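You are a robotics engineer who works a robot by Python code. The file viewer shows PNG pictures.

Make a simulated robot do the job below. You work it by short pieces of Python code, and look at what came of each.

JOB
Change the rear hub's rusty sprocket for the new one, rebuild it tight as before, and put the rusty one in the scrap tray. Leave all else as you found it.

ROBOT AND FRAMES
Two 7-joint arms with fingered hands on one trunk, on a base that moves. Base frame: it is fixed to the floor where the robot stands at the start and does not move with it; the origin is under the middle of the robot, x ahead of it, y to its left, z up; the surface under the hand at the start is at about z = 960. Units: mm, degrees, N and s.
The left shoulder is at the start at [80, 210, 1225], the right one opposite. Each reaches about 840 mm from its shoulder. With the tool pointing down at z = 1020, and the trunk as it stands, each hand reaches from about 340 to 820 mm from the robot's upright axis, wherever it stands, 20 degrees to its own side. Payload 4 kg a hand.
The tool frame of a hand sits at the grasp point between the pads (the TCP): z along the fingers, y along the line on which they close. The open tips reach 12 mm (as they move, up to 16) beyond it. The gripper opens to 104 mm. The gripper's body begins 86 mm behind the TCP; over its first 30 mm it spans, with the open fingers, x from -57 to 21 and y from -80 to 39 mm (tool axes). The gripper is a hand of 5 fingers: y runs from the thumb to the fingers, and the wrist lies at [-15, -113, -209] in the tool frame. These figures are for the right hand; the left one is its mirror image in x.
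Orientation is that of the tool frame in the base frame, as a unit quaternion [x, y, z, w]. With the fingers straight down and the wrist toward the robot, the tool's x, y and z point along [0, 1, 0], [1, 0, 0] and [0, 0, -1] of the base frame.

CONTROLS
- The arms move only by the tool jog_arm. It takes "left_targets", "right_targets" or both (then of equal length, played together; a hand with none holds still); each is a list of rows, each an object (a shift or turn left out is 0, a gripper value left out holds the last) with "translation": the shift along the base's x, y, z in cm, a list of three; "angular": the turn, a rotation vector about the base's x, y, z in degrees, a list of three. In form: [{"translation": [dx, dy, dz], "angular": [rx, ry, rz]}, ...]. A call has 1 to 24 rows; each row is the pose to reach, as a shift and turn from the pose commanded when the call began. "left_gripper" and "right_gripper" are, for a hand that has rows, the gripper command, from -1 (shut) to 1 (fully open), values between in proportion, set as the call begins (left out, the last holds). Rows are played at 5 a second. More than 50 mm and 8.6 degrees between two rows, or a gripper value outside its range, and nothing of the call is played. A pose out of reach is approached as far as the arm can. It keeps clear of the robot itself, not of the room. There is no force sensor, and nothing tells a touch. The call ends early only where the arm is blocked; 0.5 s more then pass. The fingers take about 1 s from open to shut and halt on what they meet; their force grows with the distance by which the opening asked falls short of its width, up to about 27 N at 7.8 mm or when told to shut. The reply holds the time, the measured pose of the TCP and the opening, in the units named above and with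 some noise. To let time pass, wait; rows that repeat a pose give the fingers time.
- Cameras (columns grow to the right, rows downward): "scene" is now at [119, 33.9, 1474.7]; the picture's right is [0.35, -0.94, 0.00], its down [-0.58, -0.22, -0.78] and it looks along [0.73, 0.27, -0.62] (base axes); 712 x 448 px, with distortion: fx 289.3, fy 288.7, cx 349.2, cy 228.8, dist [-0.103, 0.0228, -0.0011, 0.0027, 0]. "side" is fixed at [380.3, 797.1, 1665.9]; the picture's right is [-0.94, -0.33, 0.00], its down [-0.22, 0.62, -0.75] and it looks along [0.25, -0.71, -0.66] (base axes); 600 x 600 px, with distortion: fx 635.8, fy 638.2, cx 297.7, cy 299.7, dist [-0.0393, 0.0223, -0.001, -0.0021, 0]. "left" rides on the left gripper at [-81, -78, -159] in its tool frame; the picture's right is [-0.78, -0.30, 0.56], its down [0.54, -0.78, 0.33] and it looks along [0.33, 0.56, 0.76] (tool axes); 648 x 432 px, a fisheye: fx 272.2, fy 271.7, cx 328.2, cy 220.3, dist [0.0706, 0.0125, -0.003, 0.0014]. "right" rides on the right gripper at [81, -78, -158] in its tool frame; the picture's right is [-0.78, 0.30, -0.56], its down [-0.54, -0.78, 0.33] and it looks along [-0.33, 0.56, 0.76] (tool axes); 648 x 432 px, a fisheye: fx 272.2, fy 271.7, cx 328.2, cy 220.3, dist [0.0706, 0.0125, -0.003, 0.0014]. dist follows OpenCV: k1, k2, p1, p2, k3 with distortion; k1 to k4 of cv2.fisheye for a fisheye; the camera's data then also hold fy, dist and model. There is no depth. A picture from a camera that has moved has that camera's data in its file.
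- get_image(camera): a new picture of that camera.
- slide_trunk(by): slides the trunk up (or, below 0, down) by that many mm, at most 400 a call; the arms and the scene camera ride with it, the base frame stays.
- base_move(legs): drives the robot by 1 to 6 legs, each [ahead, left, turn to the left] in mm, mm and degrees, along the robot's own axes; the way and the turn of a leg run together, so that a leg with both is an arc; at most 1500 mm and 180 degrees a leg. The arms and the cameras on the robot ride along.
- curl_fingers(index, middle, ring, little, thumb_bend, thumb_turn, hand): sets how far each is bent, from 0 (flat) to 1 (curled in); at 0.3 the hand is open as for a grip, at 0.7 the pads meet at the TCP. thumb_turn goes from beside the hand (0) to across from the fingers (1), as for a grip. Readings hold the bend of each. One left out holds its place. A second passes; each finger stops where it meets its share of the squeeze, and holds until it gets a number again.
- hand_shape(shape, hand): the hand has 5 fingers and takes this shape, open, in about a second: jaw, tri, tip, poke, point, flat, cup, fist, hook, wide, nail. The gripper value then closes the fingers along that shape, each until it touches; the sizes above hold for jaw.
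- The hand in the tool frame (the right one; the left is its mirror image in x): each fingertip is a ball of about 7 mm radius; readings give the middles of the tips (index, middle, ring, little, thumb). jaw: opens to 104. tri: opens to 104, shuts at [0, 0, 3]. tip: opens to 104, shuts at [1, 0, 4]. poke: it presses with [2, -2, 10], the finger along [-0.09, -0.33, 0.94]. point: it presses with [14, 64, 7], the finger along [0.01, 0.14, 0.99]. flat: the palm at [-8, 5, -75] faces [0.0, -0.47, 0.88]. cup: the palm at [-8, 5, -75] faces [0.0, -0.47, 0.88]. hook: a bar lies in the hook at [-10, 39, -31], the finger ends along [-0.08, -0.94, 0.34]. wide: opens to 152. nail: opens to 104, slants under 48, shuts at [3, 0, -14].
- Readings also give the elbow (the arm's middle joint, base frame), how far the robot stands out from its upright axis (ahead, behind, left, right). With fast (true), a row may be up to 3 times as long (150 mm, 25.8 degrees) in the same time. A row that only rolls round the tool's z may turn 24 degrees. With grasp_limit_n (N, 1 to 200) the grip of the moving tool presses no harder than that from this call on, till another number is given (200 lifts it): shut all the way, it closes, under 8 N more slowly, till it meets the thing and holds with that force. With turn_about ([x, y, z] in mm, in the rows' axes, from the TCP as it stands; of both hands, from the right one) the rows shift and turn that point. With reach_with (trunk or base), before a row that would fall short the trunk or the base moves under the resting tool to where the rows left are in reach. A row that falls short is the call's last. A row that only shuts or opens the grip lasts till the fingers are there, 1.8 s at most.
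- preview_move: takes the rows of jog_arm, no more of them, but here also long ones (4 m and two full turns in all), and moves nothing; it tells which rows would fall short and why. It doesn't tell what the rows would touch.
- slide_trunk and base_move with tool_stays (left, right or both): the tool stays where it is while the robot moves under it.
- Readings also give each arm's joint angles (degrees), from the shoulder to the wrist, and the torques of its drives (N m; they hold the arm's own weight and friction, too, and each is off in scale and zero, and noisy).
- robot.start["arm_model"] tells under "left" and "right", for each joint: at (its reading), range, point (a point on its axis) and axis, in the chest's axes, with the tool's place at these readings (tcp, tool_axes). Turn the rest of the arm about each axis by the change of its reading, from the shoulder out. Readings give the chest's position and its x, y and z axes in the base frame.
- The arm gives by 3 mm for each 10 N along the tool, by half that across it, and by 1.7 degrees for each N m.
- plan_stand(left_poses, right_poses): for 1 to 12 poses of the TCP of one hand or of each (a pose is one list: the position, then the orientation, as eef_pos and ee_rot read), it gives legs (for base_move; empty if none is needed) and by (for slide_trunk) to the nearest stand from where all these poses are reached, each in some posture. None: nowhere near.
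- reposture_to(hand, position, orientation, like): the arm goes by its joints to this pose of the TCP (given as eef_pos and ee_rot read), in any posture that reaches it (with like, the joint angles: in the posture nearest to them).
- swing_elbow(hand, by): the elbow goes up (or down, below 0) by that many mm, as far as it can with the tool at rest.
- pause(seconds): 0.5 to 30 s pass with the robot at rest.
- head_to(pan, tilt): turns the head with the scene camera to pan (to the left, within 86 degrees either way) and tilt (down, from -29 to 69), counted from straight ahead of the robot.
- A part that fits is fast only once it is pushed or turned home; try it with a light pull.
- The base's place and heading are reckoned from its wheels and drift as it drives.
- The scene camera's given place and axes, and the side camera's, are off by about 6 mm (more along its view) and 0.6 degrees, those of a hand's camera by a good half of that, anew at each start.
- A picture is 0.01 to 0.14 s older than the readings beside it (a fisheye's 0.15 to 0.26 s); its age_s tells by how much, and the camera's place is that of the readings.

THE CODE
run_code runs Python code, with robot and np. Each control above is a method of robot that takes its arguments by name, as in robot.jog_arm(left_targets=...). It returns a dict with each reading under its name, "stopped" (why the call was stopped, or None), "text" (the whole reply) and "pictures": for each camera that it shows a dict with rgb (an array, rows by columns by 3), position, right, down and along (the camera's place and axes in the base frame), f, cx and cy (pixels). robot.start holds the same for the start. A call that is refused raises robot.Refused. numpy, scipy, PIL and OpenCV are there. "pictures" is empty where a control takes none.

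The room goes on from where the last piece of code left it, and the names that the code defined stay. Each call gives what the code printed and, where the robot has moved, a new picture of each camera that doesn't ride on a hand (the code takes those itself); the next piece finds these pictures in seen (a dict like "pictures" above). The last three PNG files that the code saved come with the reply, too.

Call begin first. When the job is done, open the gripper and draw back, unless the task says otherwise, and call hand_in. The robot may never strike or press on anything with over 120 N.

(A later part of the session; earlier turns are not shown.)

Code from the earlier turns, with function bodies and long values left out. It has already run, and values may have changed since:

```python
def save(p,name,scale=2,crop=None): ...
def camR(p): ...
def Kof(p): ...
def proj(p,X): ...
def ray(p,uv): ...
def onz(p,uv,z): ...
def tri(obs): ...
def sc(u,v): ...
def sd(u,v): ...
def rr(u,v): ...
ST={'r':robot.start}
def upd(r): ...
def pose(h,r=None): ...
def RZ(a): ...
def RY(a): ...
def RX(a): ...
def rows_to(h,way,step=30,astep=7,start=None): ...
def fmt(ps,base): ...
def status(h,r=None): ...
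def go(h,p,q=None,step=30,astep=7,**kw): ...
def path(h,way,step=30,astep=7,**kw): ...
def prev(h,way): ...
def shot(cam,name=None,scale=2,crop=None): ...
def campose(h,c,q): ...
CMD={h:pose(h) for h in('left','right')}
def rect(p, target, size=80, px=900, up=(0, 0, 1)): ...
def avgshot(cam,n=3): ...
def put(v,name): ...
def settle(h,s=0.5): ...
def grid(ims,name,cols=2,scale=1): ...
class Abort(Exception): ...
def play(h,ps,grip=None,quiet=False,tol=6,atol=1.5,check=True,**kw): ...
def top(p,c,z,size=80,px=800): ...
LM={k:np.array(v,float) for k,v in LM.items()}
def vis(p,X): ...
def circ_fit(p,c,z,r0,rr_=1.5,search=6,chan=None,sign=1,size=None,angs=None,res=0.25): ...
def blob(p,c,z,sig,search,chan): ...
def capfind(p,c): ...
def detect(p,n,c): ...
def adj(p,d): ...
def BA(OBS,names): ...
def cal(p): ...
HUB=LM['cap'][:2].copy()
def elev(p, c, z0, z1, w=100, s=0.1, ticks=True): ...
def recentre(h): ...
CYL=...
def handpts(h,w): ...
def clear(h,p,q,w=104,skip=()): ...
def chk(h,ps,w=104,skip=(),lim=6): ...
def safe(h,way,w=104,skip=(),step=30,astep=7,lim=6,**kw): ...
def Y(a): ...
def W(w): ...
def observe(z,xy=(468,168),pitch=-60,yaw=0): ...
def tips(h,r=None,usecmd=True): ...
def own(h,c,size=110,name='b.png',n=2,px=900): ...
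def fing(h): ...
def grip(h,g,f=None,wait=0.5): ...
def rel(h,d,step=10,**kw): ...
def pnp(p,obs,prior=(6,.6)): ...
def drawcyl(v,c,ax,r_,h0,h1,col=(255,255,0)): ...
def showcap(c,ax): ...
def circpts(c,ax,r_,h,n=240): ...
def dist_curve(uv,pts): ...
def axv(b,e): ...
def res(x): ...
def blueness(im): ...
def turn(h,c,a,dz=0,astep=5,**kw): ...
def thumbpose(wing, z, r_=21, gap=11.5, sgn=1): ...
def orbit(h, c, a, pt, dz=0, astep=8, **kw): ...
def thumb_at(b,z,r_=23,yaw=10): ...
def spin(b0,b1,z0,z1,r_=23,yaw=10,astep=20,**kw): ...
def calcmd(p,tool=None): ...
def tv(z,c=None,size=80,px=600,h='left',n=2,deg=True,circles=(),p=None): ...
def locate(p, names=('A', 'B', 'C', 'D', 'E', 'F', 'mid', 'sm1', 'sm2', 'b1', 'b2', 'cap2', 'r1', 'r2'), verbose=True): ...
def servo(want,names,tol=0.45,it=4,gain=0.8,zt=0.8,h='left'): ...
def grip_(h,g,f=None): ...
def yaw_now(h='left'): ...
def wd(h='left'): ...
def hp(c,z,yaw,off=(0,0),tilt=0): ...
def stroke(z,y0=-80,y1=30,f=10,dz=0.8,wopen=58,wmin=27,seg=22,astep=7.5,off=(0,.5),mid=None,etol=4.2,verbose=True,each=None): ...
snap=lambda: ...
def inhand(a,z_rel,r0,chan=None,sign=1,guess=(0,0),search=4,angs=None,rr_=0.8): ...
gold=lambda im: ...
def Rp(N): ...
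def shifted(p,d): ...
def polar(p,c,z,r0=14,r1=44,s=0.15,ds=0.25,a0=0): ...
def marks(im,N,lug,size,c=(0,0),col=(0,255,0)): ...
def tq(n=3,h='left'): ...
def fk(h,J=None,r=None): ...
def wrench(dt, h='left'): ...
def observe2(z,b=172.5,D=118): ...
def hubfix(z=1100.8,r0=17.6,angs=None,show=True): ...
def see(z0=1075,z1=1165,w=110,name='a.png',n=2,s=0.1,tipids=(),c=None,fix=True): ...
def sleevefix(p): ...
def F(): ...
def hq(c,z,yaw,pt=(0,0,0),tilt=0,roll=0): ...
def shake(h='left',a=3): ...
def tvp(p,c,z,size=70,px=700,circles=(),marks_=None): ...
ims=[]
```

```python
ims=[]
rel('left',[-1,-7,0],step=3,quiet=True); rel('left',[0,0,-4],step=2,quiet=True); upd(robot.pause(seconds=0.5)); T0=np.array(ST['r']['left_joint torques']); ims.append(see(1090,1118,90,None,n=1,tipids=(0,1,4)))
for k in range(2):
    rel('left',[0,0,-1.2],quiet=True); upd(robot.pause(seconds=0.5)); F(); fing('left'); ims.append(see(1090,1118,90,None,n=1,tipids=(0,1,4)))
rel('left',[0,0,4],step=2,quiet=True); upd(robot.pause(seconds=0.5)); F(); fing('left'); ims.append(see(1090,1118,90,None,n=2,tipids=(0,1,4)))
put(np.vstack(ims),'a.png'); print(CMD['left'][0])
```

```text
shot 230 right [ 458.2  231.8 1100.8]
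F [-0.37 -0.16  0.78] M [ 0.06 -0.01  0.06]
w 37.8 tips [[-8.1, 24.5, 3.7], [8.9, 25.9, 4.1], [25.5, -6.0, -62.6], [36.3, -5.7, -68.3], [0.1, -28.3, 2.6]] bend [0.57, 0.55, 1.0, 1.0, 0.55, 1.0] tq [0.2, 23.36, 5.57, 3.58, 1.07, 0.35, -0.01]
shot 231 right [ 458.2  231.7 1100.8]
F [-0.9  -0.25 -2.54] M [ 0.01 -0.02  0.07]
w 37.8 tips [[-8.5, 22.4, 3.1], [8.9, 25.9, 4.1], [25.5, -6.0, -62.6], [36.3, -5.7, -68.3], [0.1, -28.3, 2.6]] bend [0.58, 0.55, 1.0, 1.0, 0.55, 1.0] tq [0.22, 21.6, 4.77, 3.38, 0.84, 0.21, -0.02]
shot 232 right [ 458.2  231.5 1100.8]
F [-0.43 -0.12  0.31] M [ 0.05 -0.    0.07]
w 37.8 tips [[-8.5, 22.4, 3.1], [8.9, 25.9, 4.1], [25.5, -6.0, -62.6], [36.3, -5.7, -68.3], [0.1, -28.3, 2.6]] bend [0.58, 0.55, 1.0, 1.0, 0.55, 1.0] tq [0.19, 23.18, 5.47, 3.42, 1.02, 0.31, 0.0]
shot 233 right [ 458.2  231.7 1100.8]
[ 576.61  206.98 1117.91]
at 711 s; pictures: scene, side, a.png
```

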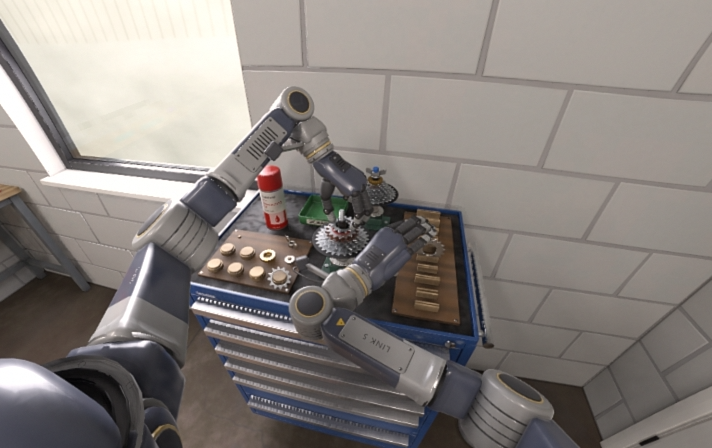

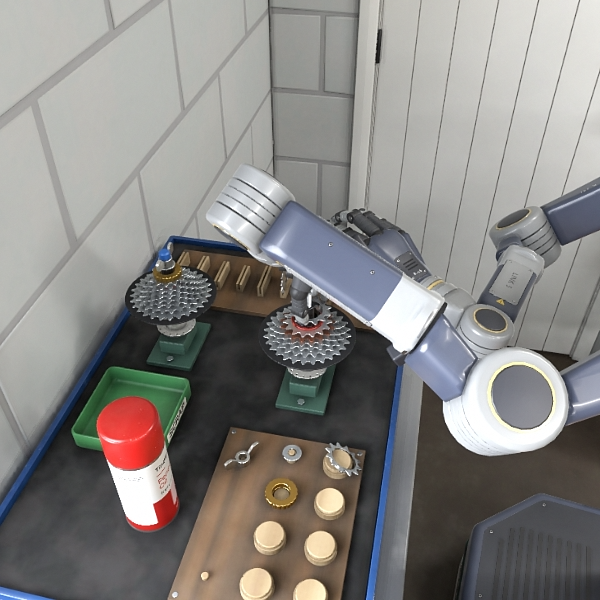

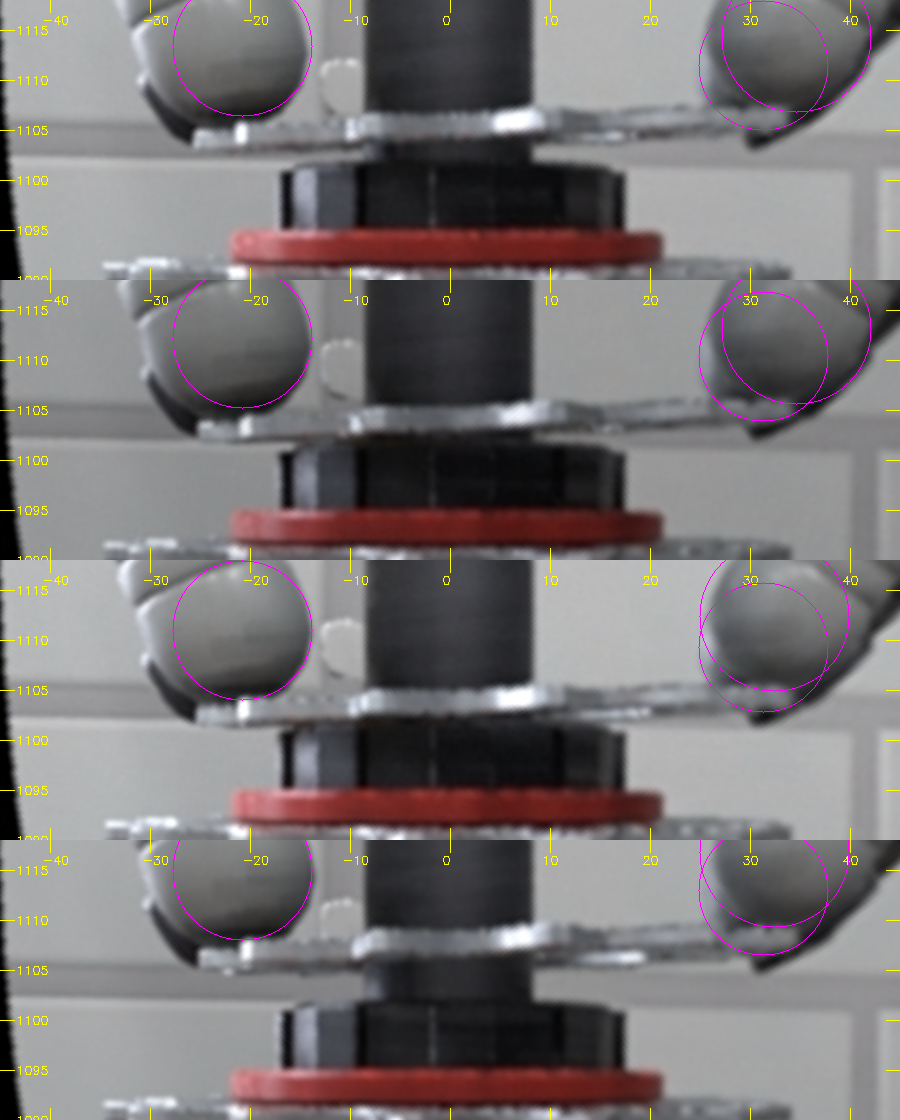

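```python
PT=np.array([1.0,-2.5,10.9]); TL=1.0
go('left',*hq(HUB,1112,-96,PT,TL),step=3,quiet=True); go('left',*hq(HUB,1153,-96,PT,TL),step=6,quiet=True); fing('left')
C_=LM['C']
safe('left',[hq((545,300),1153,-70,PT,TL),hq((510,380),1100,-37.5,PT,TL),hq(C_,1030,-37.5,PT,TL),hq(C_,995,-37.5,PT,TL)],w=45,skip=['hub2','pegC'],step=12,astep=3,lim=3); fing('left')
upd(robot.pause(seconds=0.5)); a=avgshot('left',3); save(a,'b.png',2)
q_,t=locate(a,('B','D','E','F','b1','b4','cap2','sm2'))
zz=995+t[2]-CMD['left'][0][2]+1
put(np.hstack([tvp(q_,C_,zz,circles=(17.5,29.3)),tvp(q_,C_,984.4,circles=(16,))]),'a.png')
```

```text
w 37.8 tips [[-8.5, 22.4, 3.1], [8.9, 25.9, 4.1], [25.5, -6.0, -62.6], [36.3, -5.7, -68.3], [0.1, -28.3, 2.6]] bend [0.58, 0.55, 1.0, 1.0, 0.55, 1.0] tq [0.3, 24.25, 5.17, 3.16, 1.01, 0.25, -0.09]
left t 721.5 pos [ 479.1  449.8 1005.9] err [-1.53 -0.54  0.05] aerr [-0.3   0.38 -0.03] w 37.8 J [77.8, 69.3, -62.7, 75.5, 88.4, -84.7, -46.4] stopped None
w 37.8 tips [[-8.5, 22.4, 3.1], [8.9, 25.9, 4.1], [25.5, -6.0, -62.6], [36.3, -5.7, -68.3], [0.1, -28.3, 2.6]] bend [0.58, 0.55, 1.0, 1.0, 0.55, 1.0] tq [0.3, 18.92, 6.56, 4.95, 0.74, 0.82, 0.04]
shot 234 left [ 369.8  431.7 1164.8]
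tcp [ 479.45  450.41 1005.26] minus cmd [-1.18  0.07 -0.59] rot [-0.12  0.05  0.05] {'B': np.float64(0.1), 'D': np.float64(0.5), 'E': np.float64(2.7), 'F': np.float64(11.1), 'b1': np.float64(0.0), 'b4': np.float64(0.2), 'sm2': np.float64(6.2)}
at 722 s; pictures: scene, side, b.png, a.png
```

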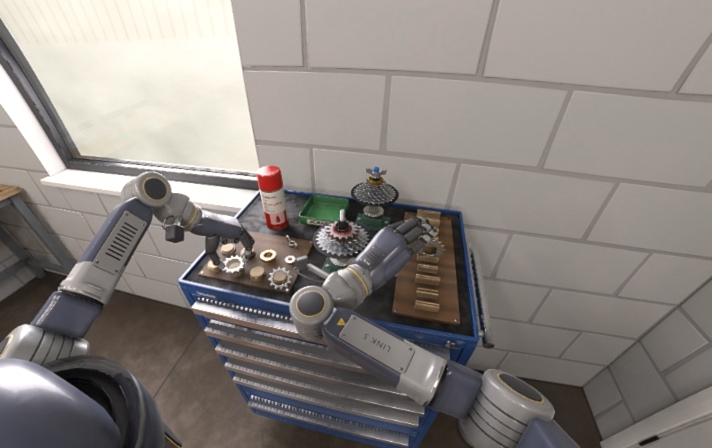

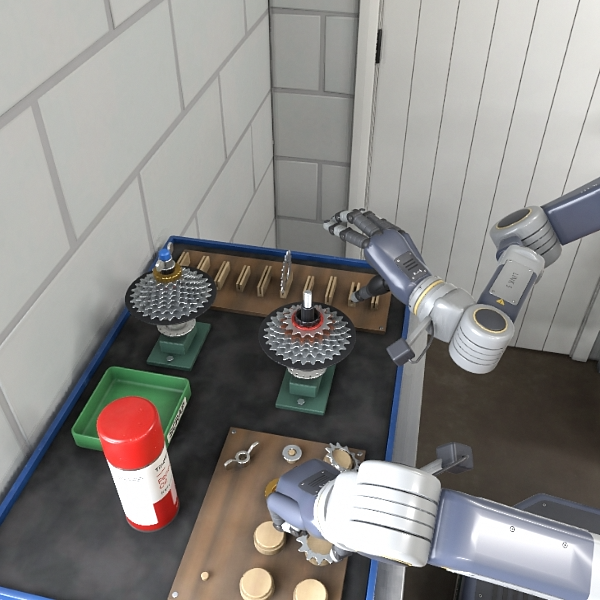

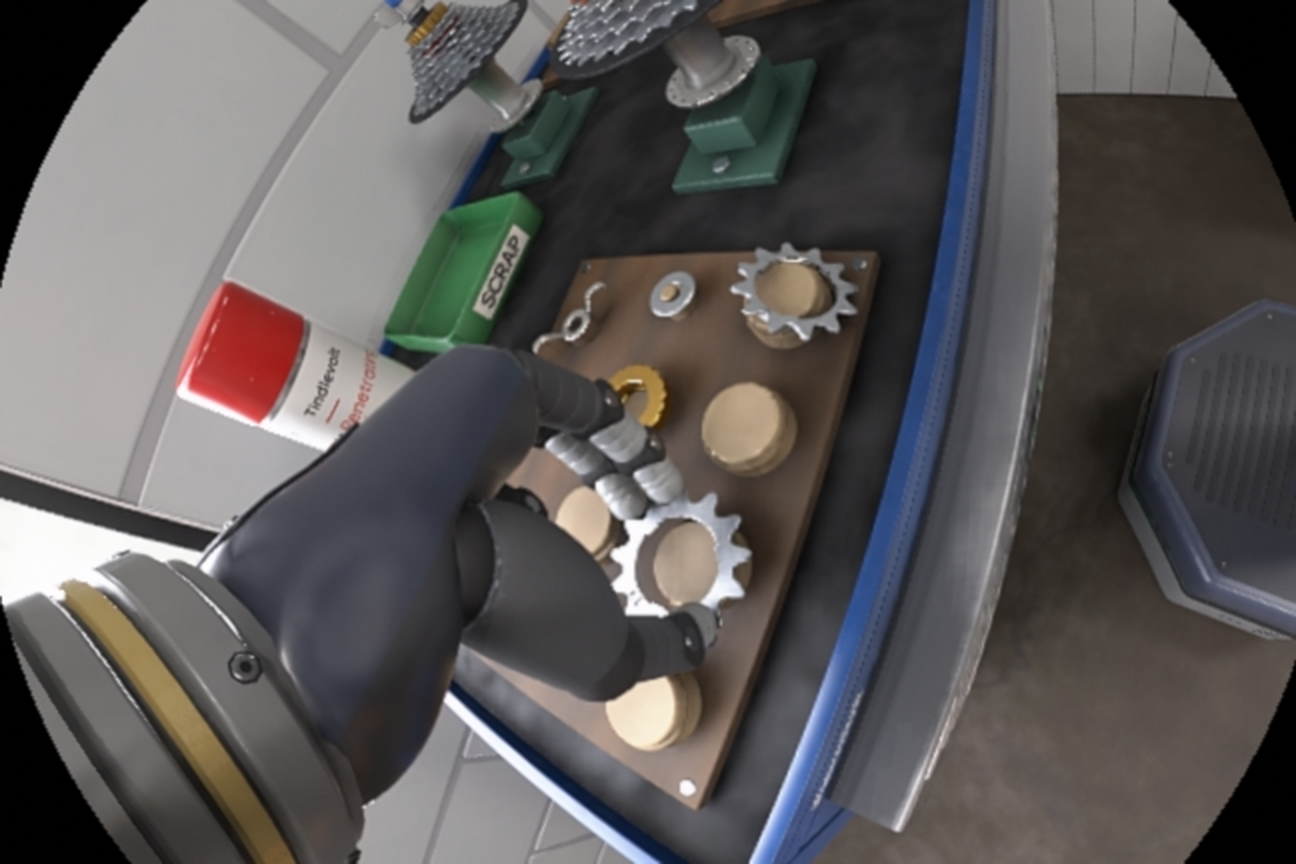

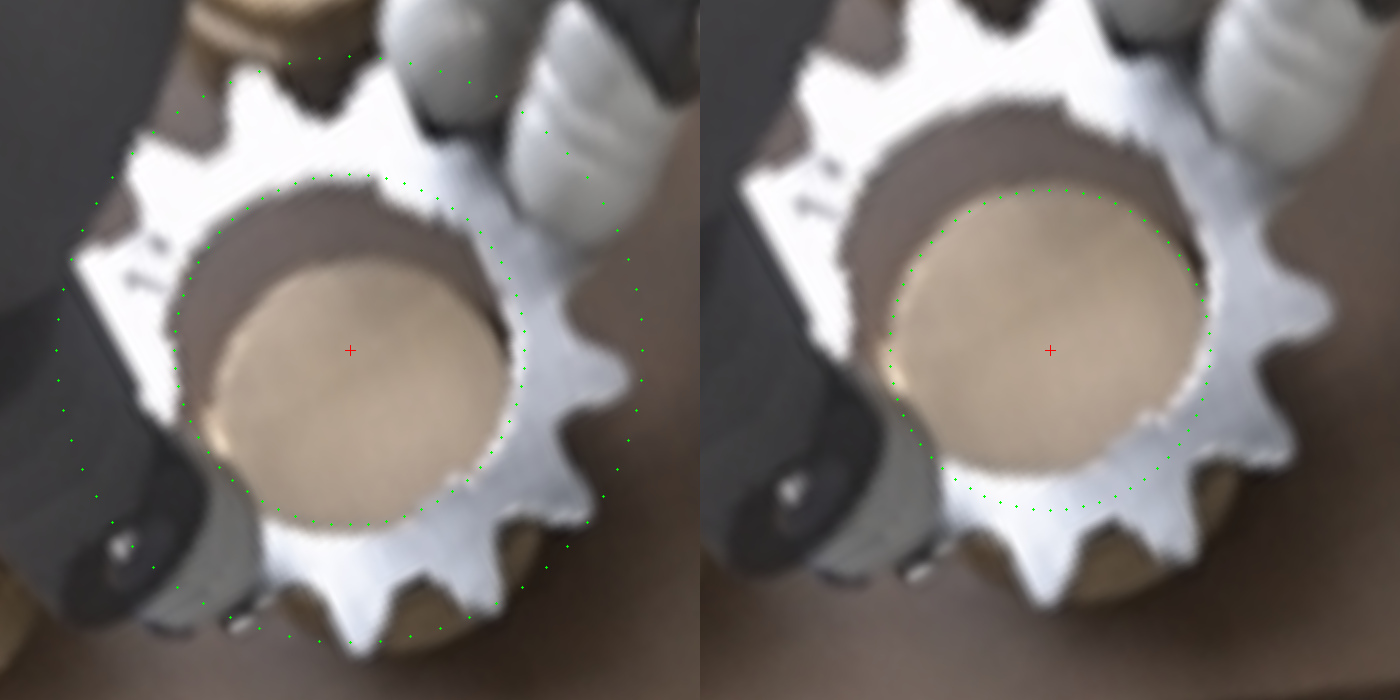

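```python
def look_peg(c,zc,r,N=None,lug=None,names=('B','D','b1','b4'),ret=False):
    upd(robot.pause(seconds=0.5)); a=avgshot('left',3); q_,t=locate(a,names,False); d=t-CMD['left'][0]
    zz=zc+d[2]+1; print('offset',d,'plate top z',zz)
    im=np.hstack([tvp(q_,c,zz,size=80,circles=(17.5,r)),tvp(q_,c,984.4,size=80,circles=(16,))]); return im
cc=C_[:2]+[1.0,-1.4]
go('left',*hq(cc,987.3,-37.5,PT,TL),step=2,quiet=True)
put(look_peg(C_,987.3,29.3),'a.png'); T0=np.array(ST['r']['left_joint torques'])
```

```text
shot 235 left [ 370.3  431.1 1157.3]
offset [-1.19 -0.04 -0.85] plate top z 987.45343763237
at 724 s; pictures: scene, side, a.png
```

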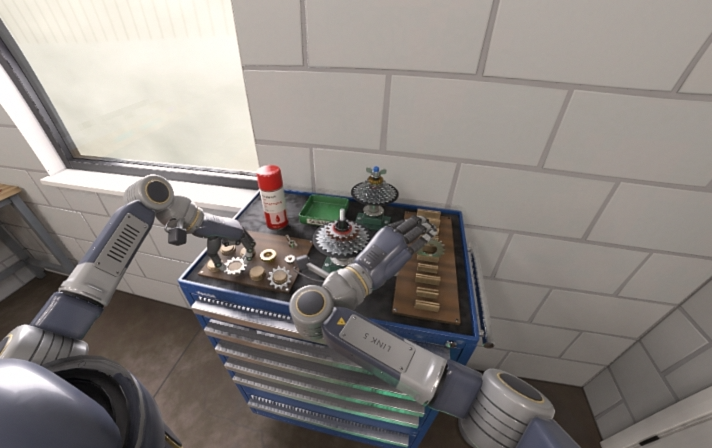

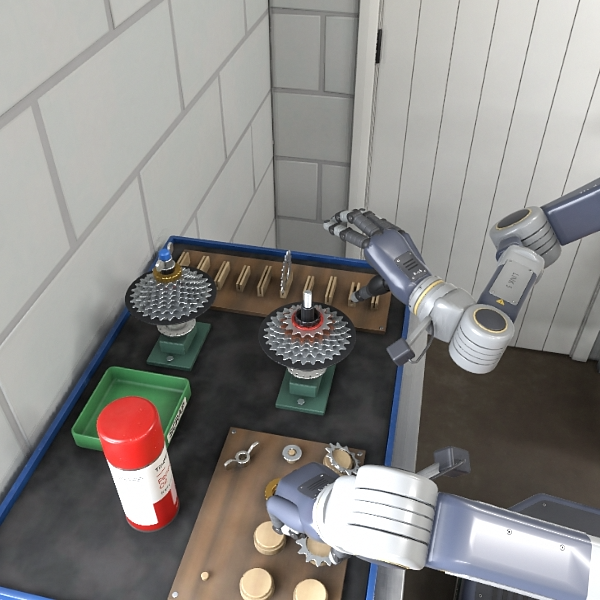

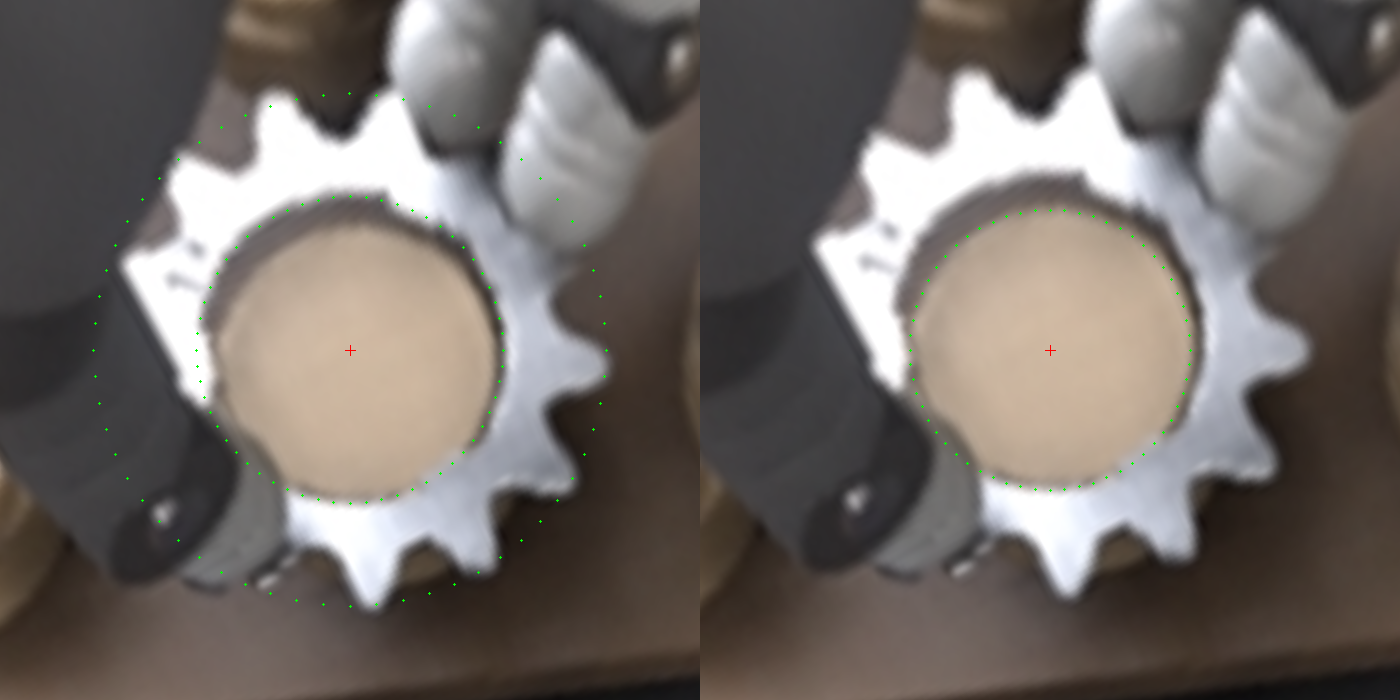

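```python
def descend(dz,step=1.0,lim=2.5,h='left'):
    global T0
    n=int(round(dz/step)); 
    for k in range(n):
        rel(h,[0,0,-step],quiet=True); upd(robot.pause(seconds=0.5))
        f=wrench(np.array(ST['r'][h+'_joint torques'])-T0,h); print('z %.1f'%CMD[h][0][2],'F',f[:3],'w',ST['r'][h+'_width'])
        if -f[2]>lim: return True
    return False
hit=descend(8); print('plate z',CMD['left'][0][2]-10.9)
put(look_peg(C_,CMD['left'][0][2]-10.9,29.3),'a.png')
```

```text
z 997.2 F [ 0.31 -0.18 -0.83] w 37.8
z 996.2 F [-0.14 -0.09 -0.61] w 37.8
z 995.2 F [ 0.21 -0.26 -1.32] w 38.0
z 994.2 F [ 0.73 -0.49 -3.65] w 38.0
plate z 983.2547088611115
shot 236 left [ 371.1  430.6 1155. ]
offset [-0.95  0.19  0.19] plate top z 984.4401381359922
at 728 s; pictures: scene, side, a.png
```

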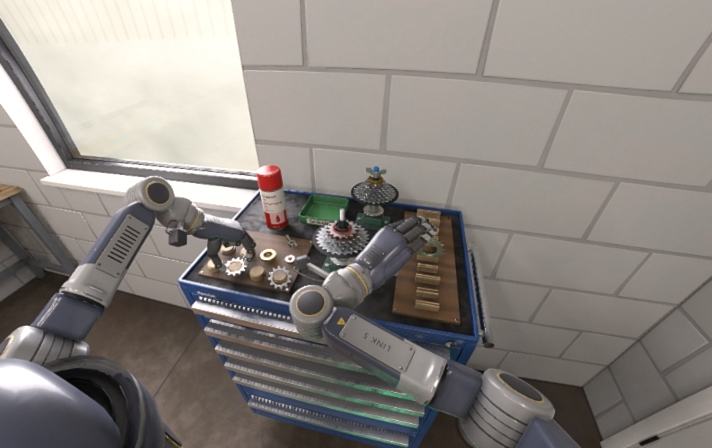

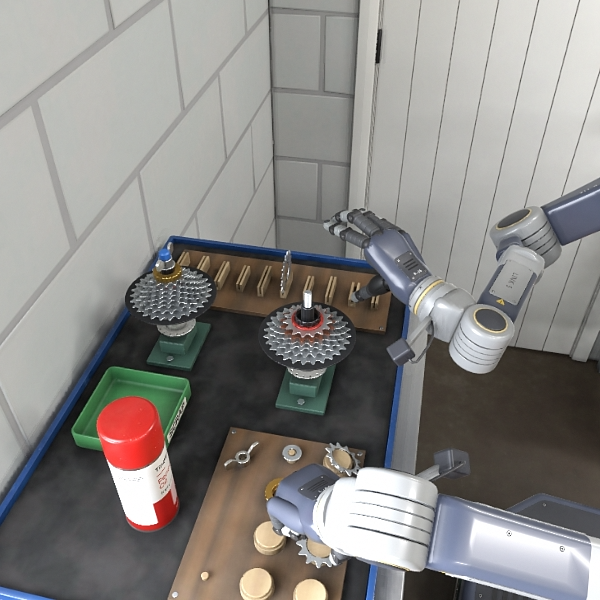

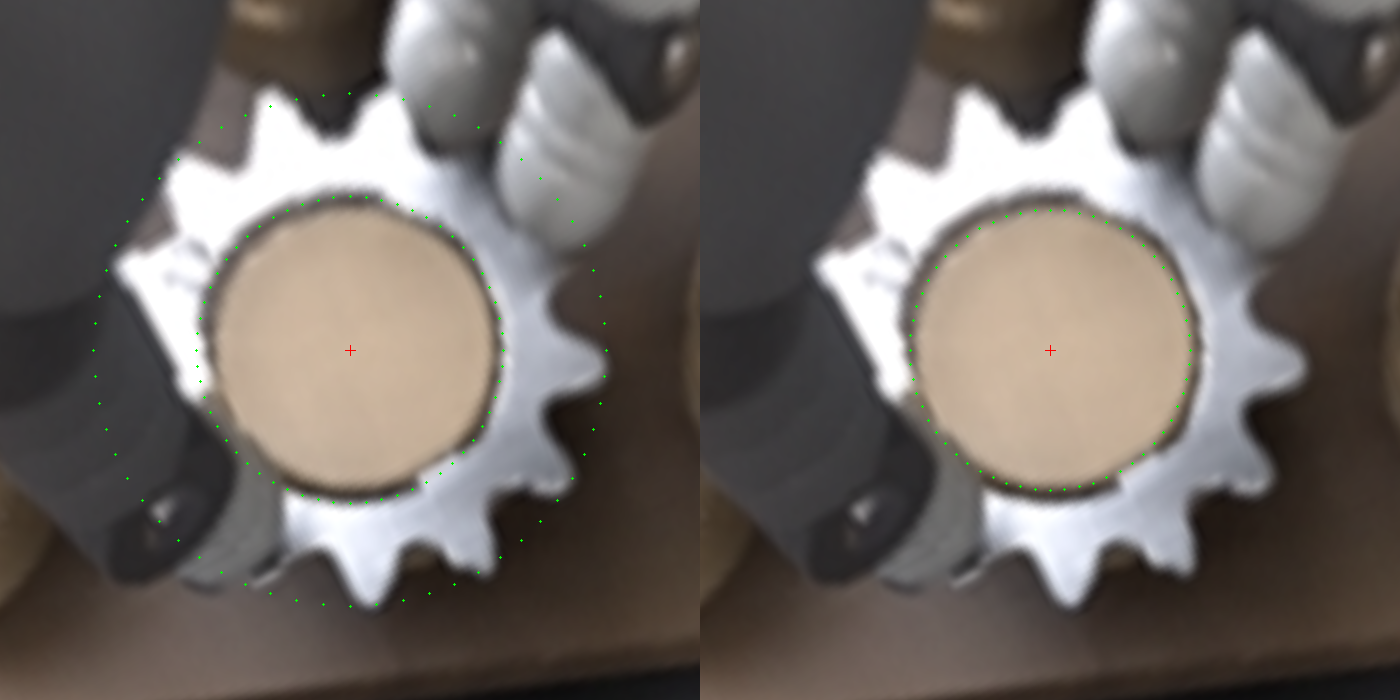

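```python
def wiggle(r=0.7,n=8,dz=0,h='left'):
    p,q=CMD[h]; ps=[(p+[r*np.cos(a),r*np.sin(a),-dz*i/n],q) for i,a in enumerate(np.arange(n+1)*2*np.pi/n)]+[(p-[0,0,dz],q)]
    play(h,ps,quiet=True); upd(robot.pause(seconds=0.5)); f=wrench(np.array(ST['r'][h+'_joint torques'])-T0,h); print('wiggle z %.1f'%CMD[h][0][2],'F',f[:3],'w',ST['r'][h+'_width']); return f
wiggle(0.8); wiggle(1.2,dz=0.5)
put(look_peg(C_,CMD['left'][0][2]-10.9,29.3),'a.png')
v=own('left',np.r_[LM['B'][:2],980],70,'b.png',4,700)
```

```text
wiggle z 994.2 F [-1.52  0.33 -1.48] w 38.0
wiggle z 993.7 F [-1.05  1.77 -4.97] w 38.2
shot 237 left [ 370.5  432.2 1153.8]
offset [-1.18  0.77 -0.2 ] plate top z 983.5518606638573
shot 238 left [ 370.5  432.2 1153.8]
at 734 s; pictures: scene, side, a.png, b.png
```

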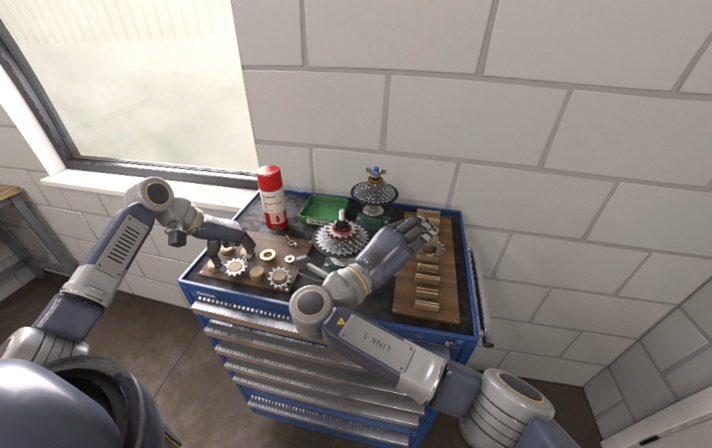

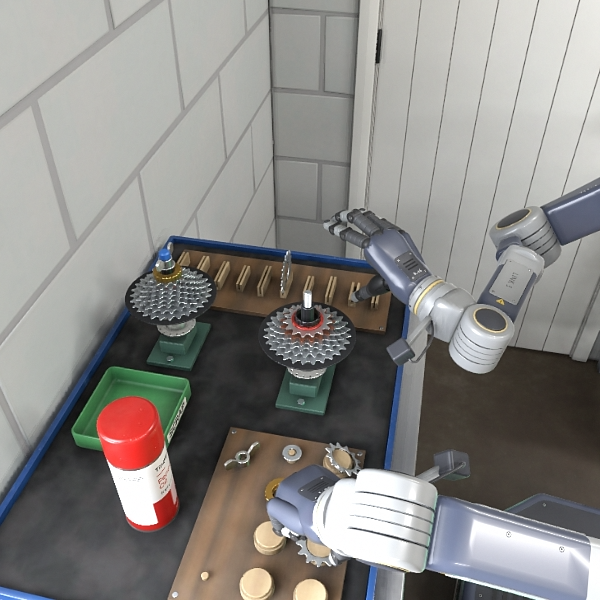

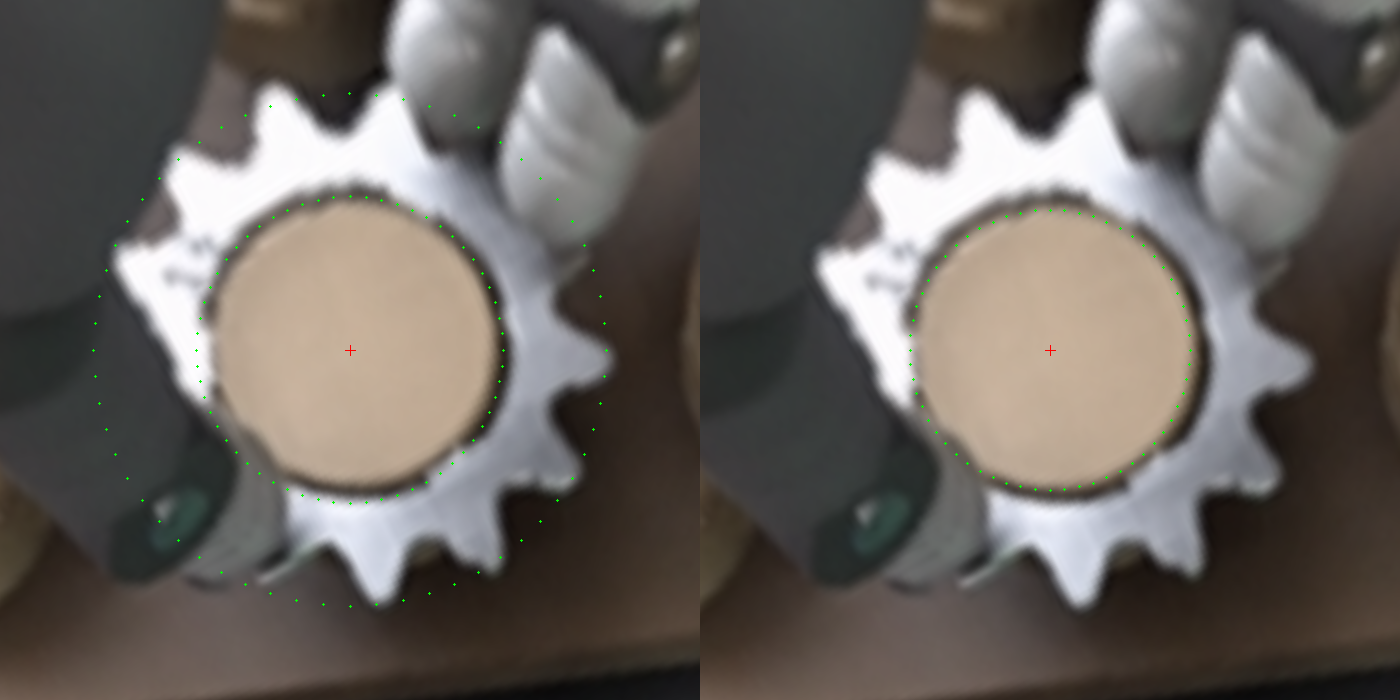

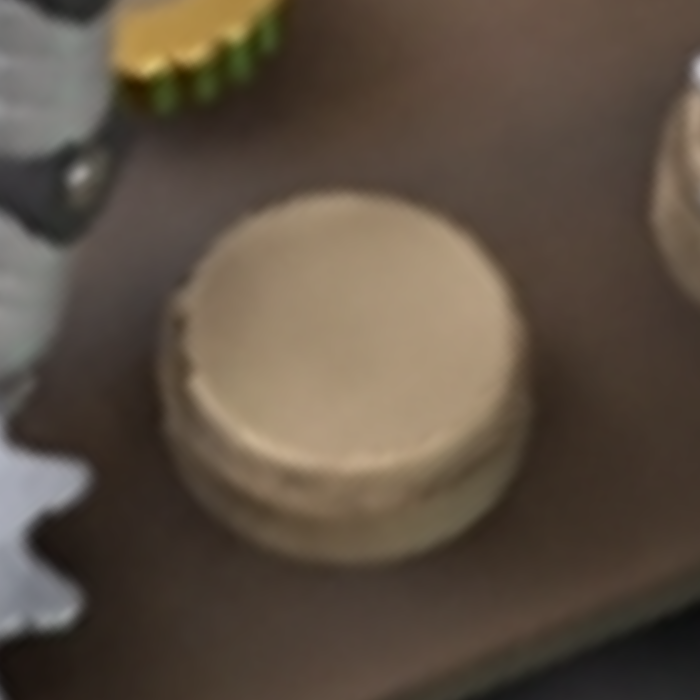

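```python
rel('left',[0,0,0.9],quiet=True); S2PICK=CMD['left']
grip('left',W(50),4); rel('left',[0,0,3],quiet=True); grip_('left',W(60),4)
rel('left',[0,0,25],step=6,quiet=True); upd(robot.pause(seconds=0.5))
a=avgshot('left',3); q_,t=locate(a,('B','D','b1','b4'))
put(np.hstack([tvp(q_,C_,983,size=80,circles=(17.5,29.3)),rect(q_,np.r_[C_[:2],982],80,700)['rgb']]),'a.png')
CYL['s2']=(C_[0],C_[1],30,984)
```

```text
w 50.4 tips [[-9.2, 32.4, 4.8], [9.0, 32.3, 3.6], [24.9, -7.2, -54.5], [35.0, -8.0, -61.3], [-1.2, -33.9, 3.2]] bend [0.51, 0.51, 0.95, 0.96, 0.5, 1.0] tq [0.14, 19.19, 7.14, 4.35, 0.77, 0.75, 0.01]
shot 239 left [ 372.2  429.7 1181.5]
tcp [ 480.73  448.12 1022.28] minus cmd [-0.91 -0.82 -0.28] rot [-0.2   0.15 -0.01] {'B': np.float64(0.5), 'D': np.float64(0.1), 'b1': np.float64(0.4), 'b4': np.float64(0.1)}
at 740 s; pictures: scene, side, a.png
```

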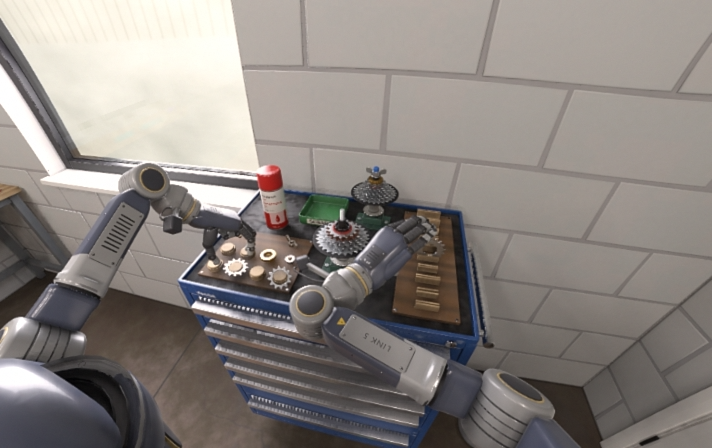

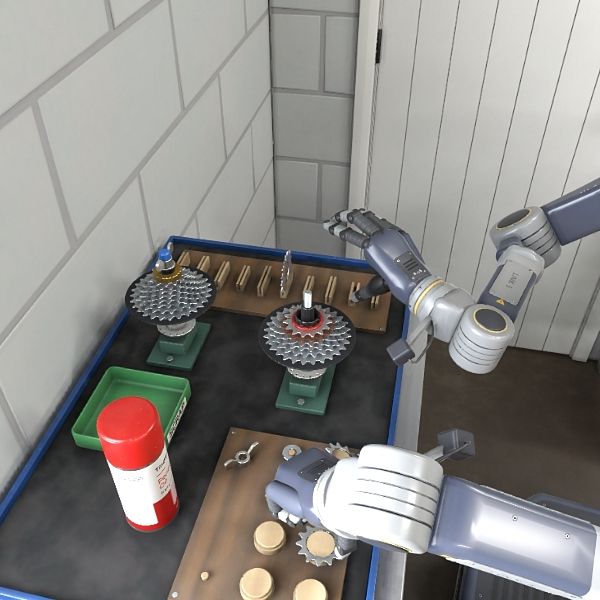

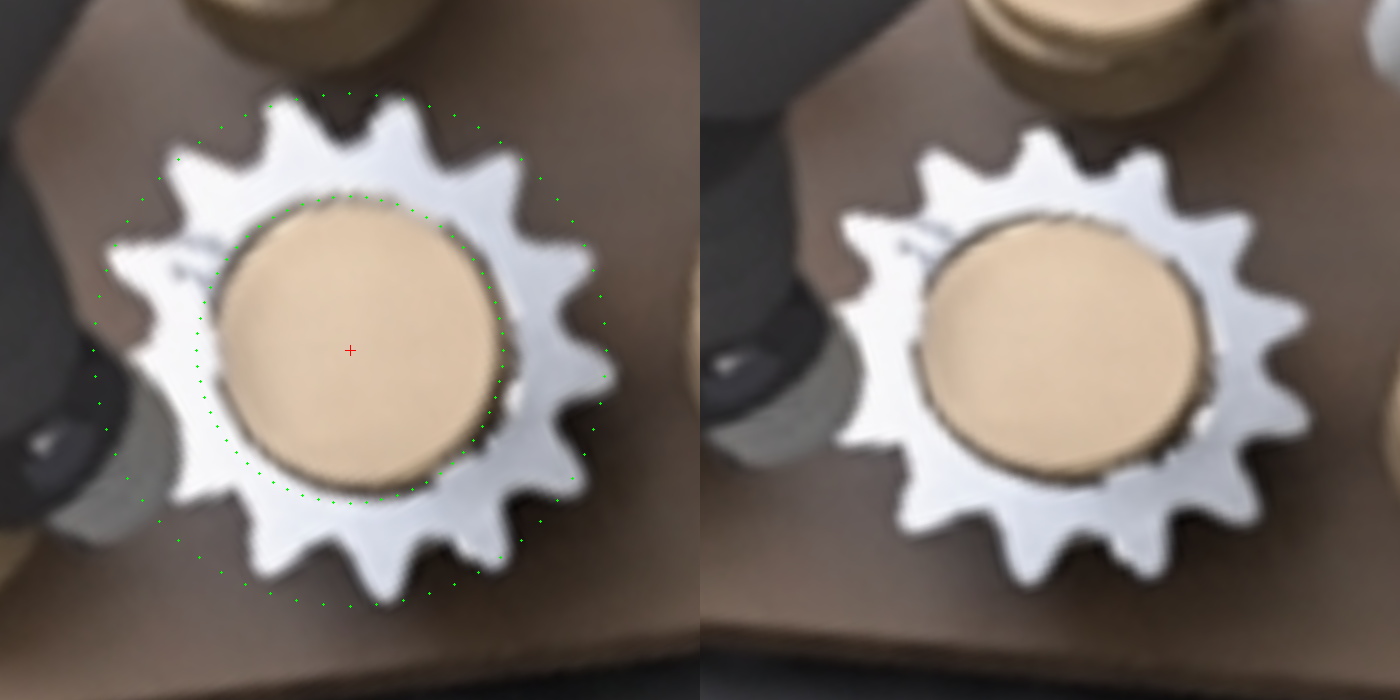

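```python
grip_('left',W(66),5)
OFF=(1.0,-2.2)
safe('left',[hp((500,400),1100,-37.5),hp((530,310),1165,-60),hp(HUB,1165,-94.5,OFF,0)],w=66,skip=['hub2'],quiet=True)
go('left',*hp(HUB,1108,-94.5,OFF,0),step=10,quiet=True)
go('left',*hp(HUB,1100.5,-94.5,OFF,0),step=2); upd(robot.pause(seconds=0.5)); fing('left'); T0=np.array(ST['r']['left_joint torques'])
ims=[see(1078,1112,96,None,tipids=(0,1,4))]
grip('left',-1,5); F(); ims.append(see(1078,1112,96,None,tipids=(0,1,4)))
put(np.vstack(ims),'a.png')
put(tv(1091.5,size=100,px=900,circles=(21.5,33.3)),'b.png')
```

```text
left t 746.6 pos [ 576.6  212.1 1099.2] err [-0.19 -0.23 -1.3 ] aerr [0.01 0.34 0.26] w 64.2 J [32.4, 87.9, -59.5, 46.2, 104.3, -103.1, -74.1] stopped None
w 64.2 tips [[-9.8, 40.0, 3.3], [9.4, 40.6, 3.6], [24.9, -7.2, -54.5], [35.0, -8.0, -61.3], [-0.3, -41.2, 3.4]] bend [0.45, 0.45, 0.95, 0.96, 0.46, 0.99] tq [0.06, 23.53, 5.46, 3.31, 1.04, 0.34, -0.03]
shot 240 right [ 458.2  231.7 1100.7]
w 46.4 tips [[-8.6, 26.7, 4.4], [9.9, 31.1, 3.4], [24.8, -7.4, -58.9], [36.3, -8.2, -66.1], [0.0, -31.9, 2.6]] bend [0.55, 0.52, 0.98, 0.98, 0.51, 1.0] tq [0.54, 22.2, 4.31, 2.87, 0.32, 0.33, -0.11]
F [ 0.76  1.04 -3.96] M [ 0.03 -0.01 -0.01]
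shot 241 right [ 458.   231.5 1100.9]
shot 242 left [ 501.2  295.6 1259.3]
at 749 s; pictures: scene, side, a.png, b.png
```

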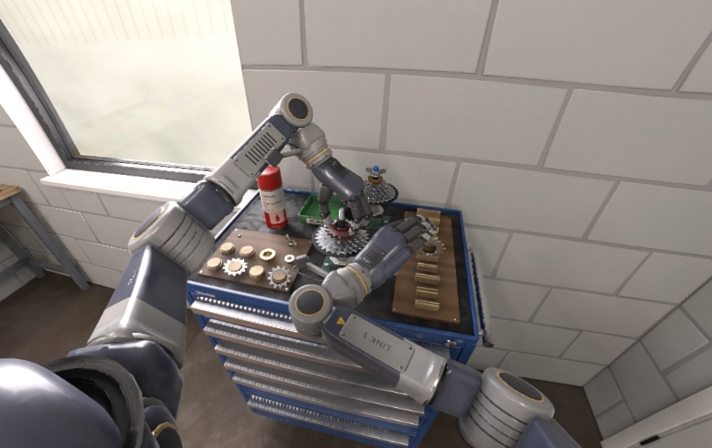

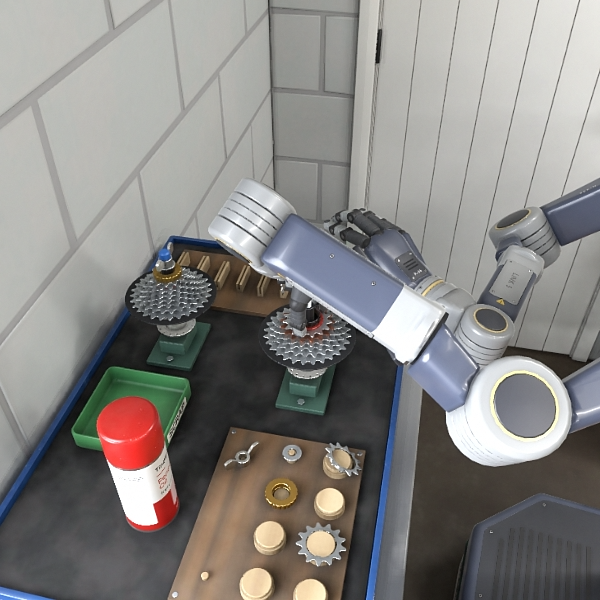

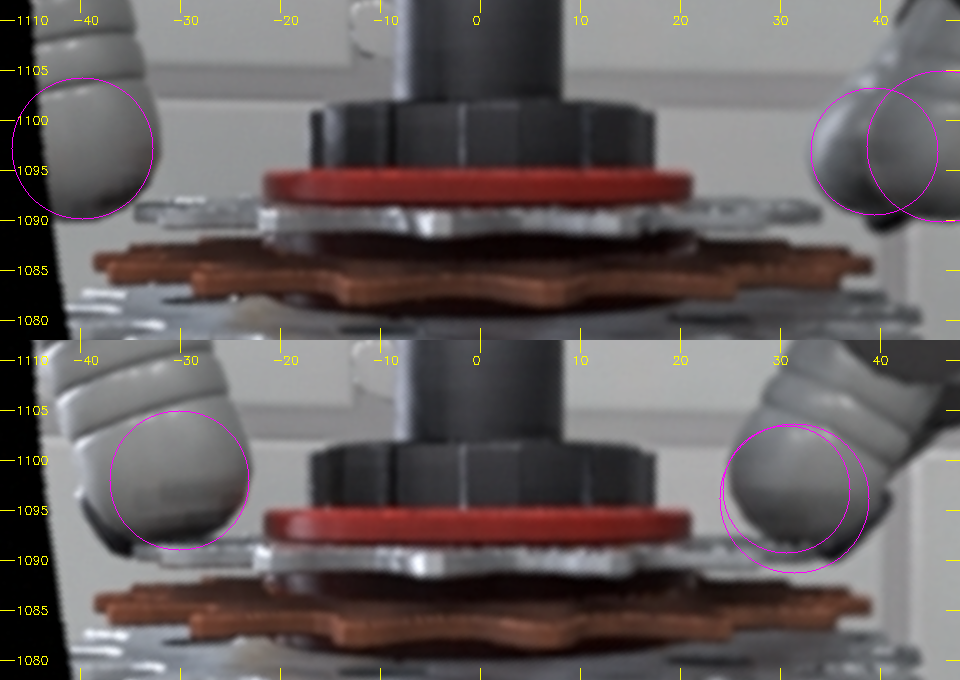

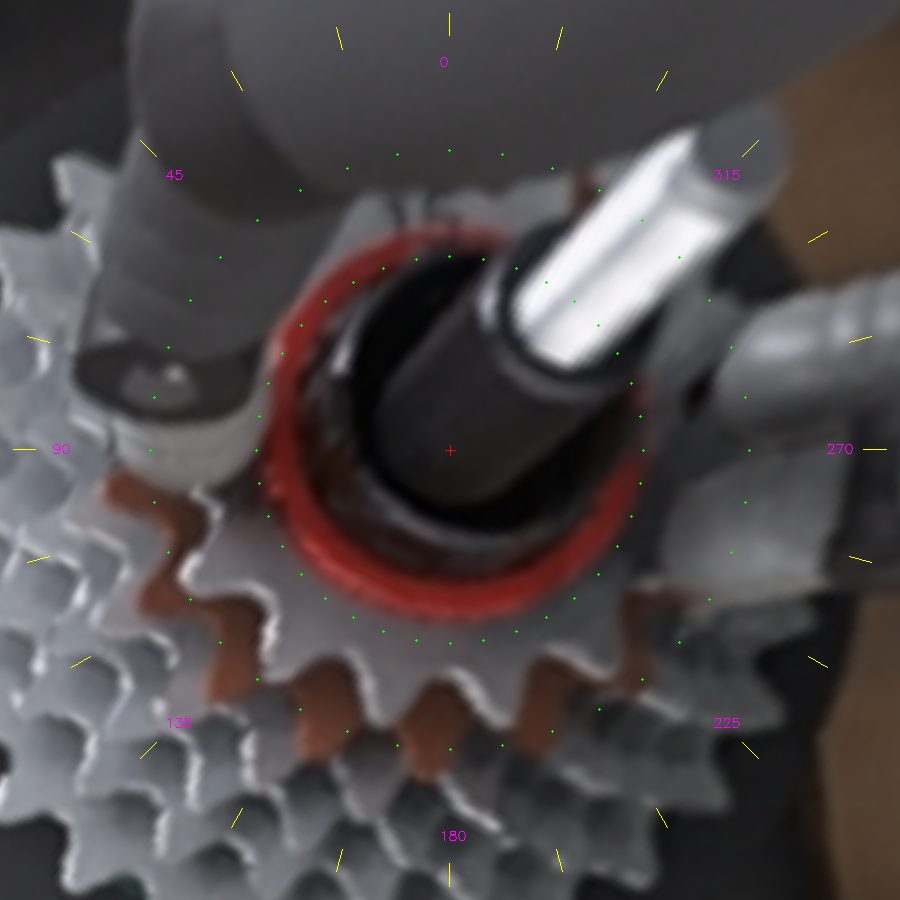

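```python
ims=[]
for k in (2,2,4,4):
    rel('left',[0,0,k],step=1,quiet=True); upd(robot.pause(seconds=0.5)); fing('left'); F(); ims.append(see(1082,1112,96,None,n=1,tipids=(0,1,4)))
put(np.vstack(ims),'a.png')
```

```text
w 45.9 tips [[-8.0, 26.3, 3.5], [9.9, 31.1, 3.4], [25.3, -4.9, -64.0], [36.1, -6.5, -69.0], [-0.3, -32.1, 2.7]] bend [0.55, 0.52, 1.0, 1.0, 0.52, 1.0] tq [0.66, 22.84, 5.21, 3.02, 0.67, 0.33, -0.06]
F [ 0.39  1.13 -1.27] M [-0.01 -0.01  0.01]
shot 243 right [ 458.1  231.6 1100.9]
w 32.2 tips [[-9.0, 17.9, 3.9], [8.3, 22.7, 2.6], [25.1, -6.4, -61.2], [36.8, -7.4, -68.1], [-1.2, -25.6, 2.2]] bend [0.61, 0.58, 1.0, 1.0, 0.55, 1.0] tq [0.33, 22.38, 4.86, 2.67, 0.59, 0.34, -0.03]
F [ 0.53  0.6  -2.77] M [-0.01  0.03  0.04]
shot 244 right [ 458.   231.6 1100.8]
w 24.1 tips [[-8.4, 16.2, 4.0], [8.8, 19.3, 3.0], [25.3, -6.0, -60.8], [35.7, -6.2, -67.9], [-1.4, -21.7, 2.8]] bend [0.64, 0.61, 0.99, 1.0, 0.59, 1.0] tq [-0.14, 22.49, 4.88, 2.48, 0.47, 0.67, -0.17]
F [ 2.39  0.07 -3.4 ] M [ 0.02  0.04 -0.06]
shot 245 right [ 457.8  231.7 1100.9]
w 18.1 tips [[-9.2, 9.8, 4.3], [9.7, 16.7, 3.2], [26.7, -4.7, -63.8], [37.0, -6.4, -68.4], [0.6, -15.8, 1.8]] bend [0.67, 0.63, 1.0, 1.0, 0.61, 1.0] tq [0.83, 24.32, 5.87, 2.77, 0.51, 0.56, -0.12]
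F [2.03 1.92 0.88] M [ 0.06  0.01 -0.03]
shot 246 right [ 458.1  231.5 1100.9]
at 756 s; pictures: scene, side, a.png
```

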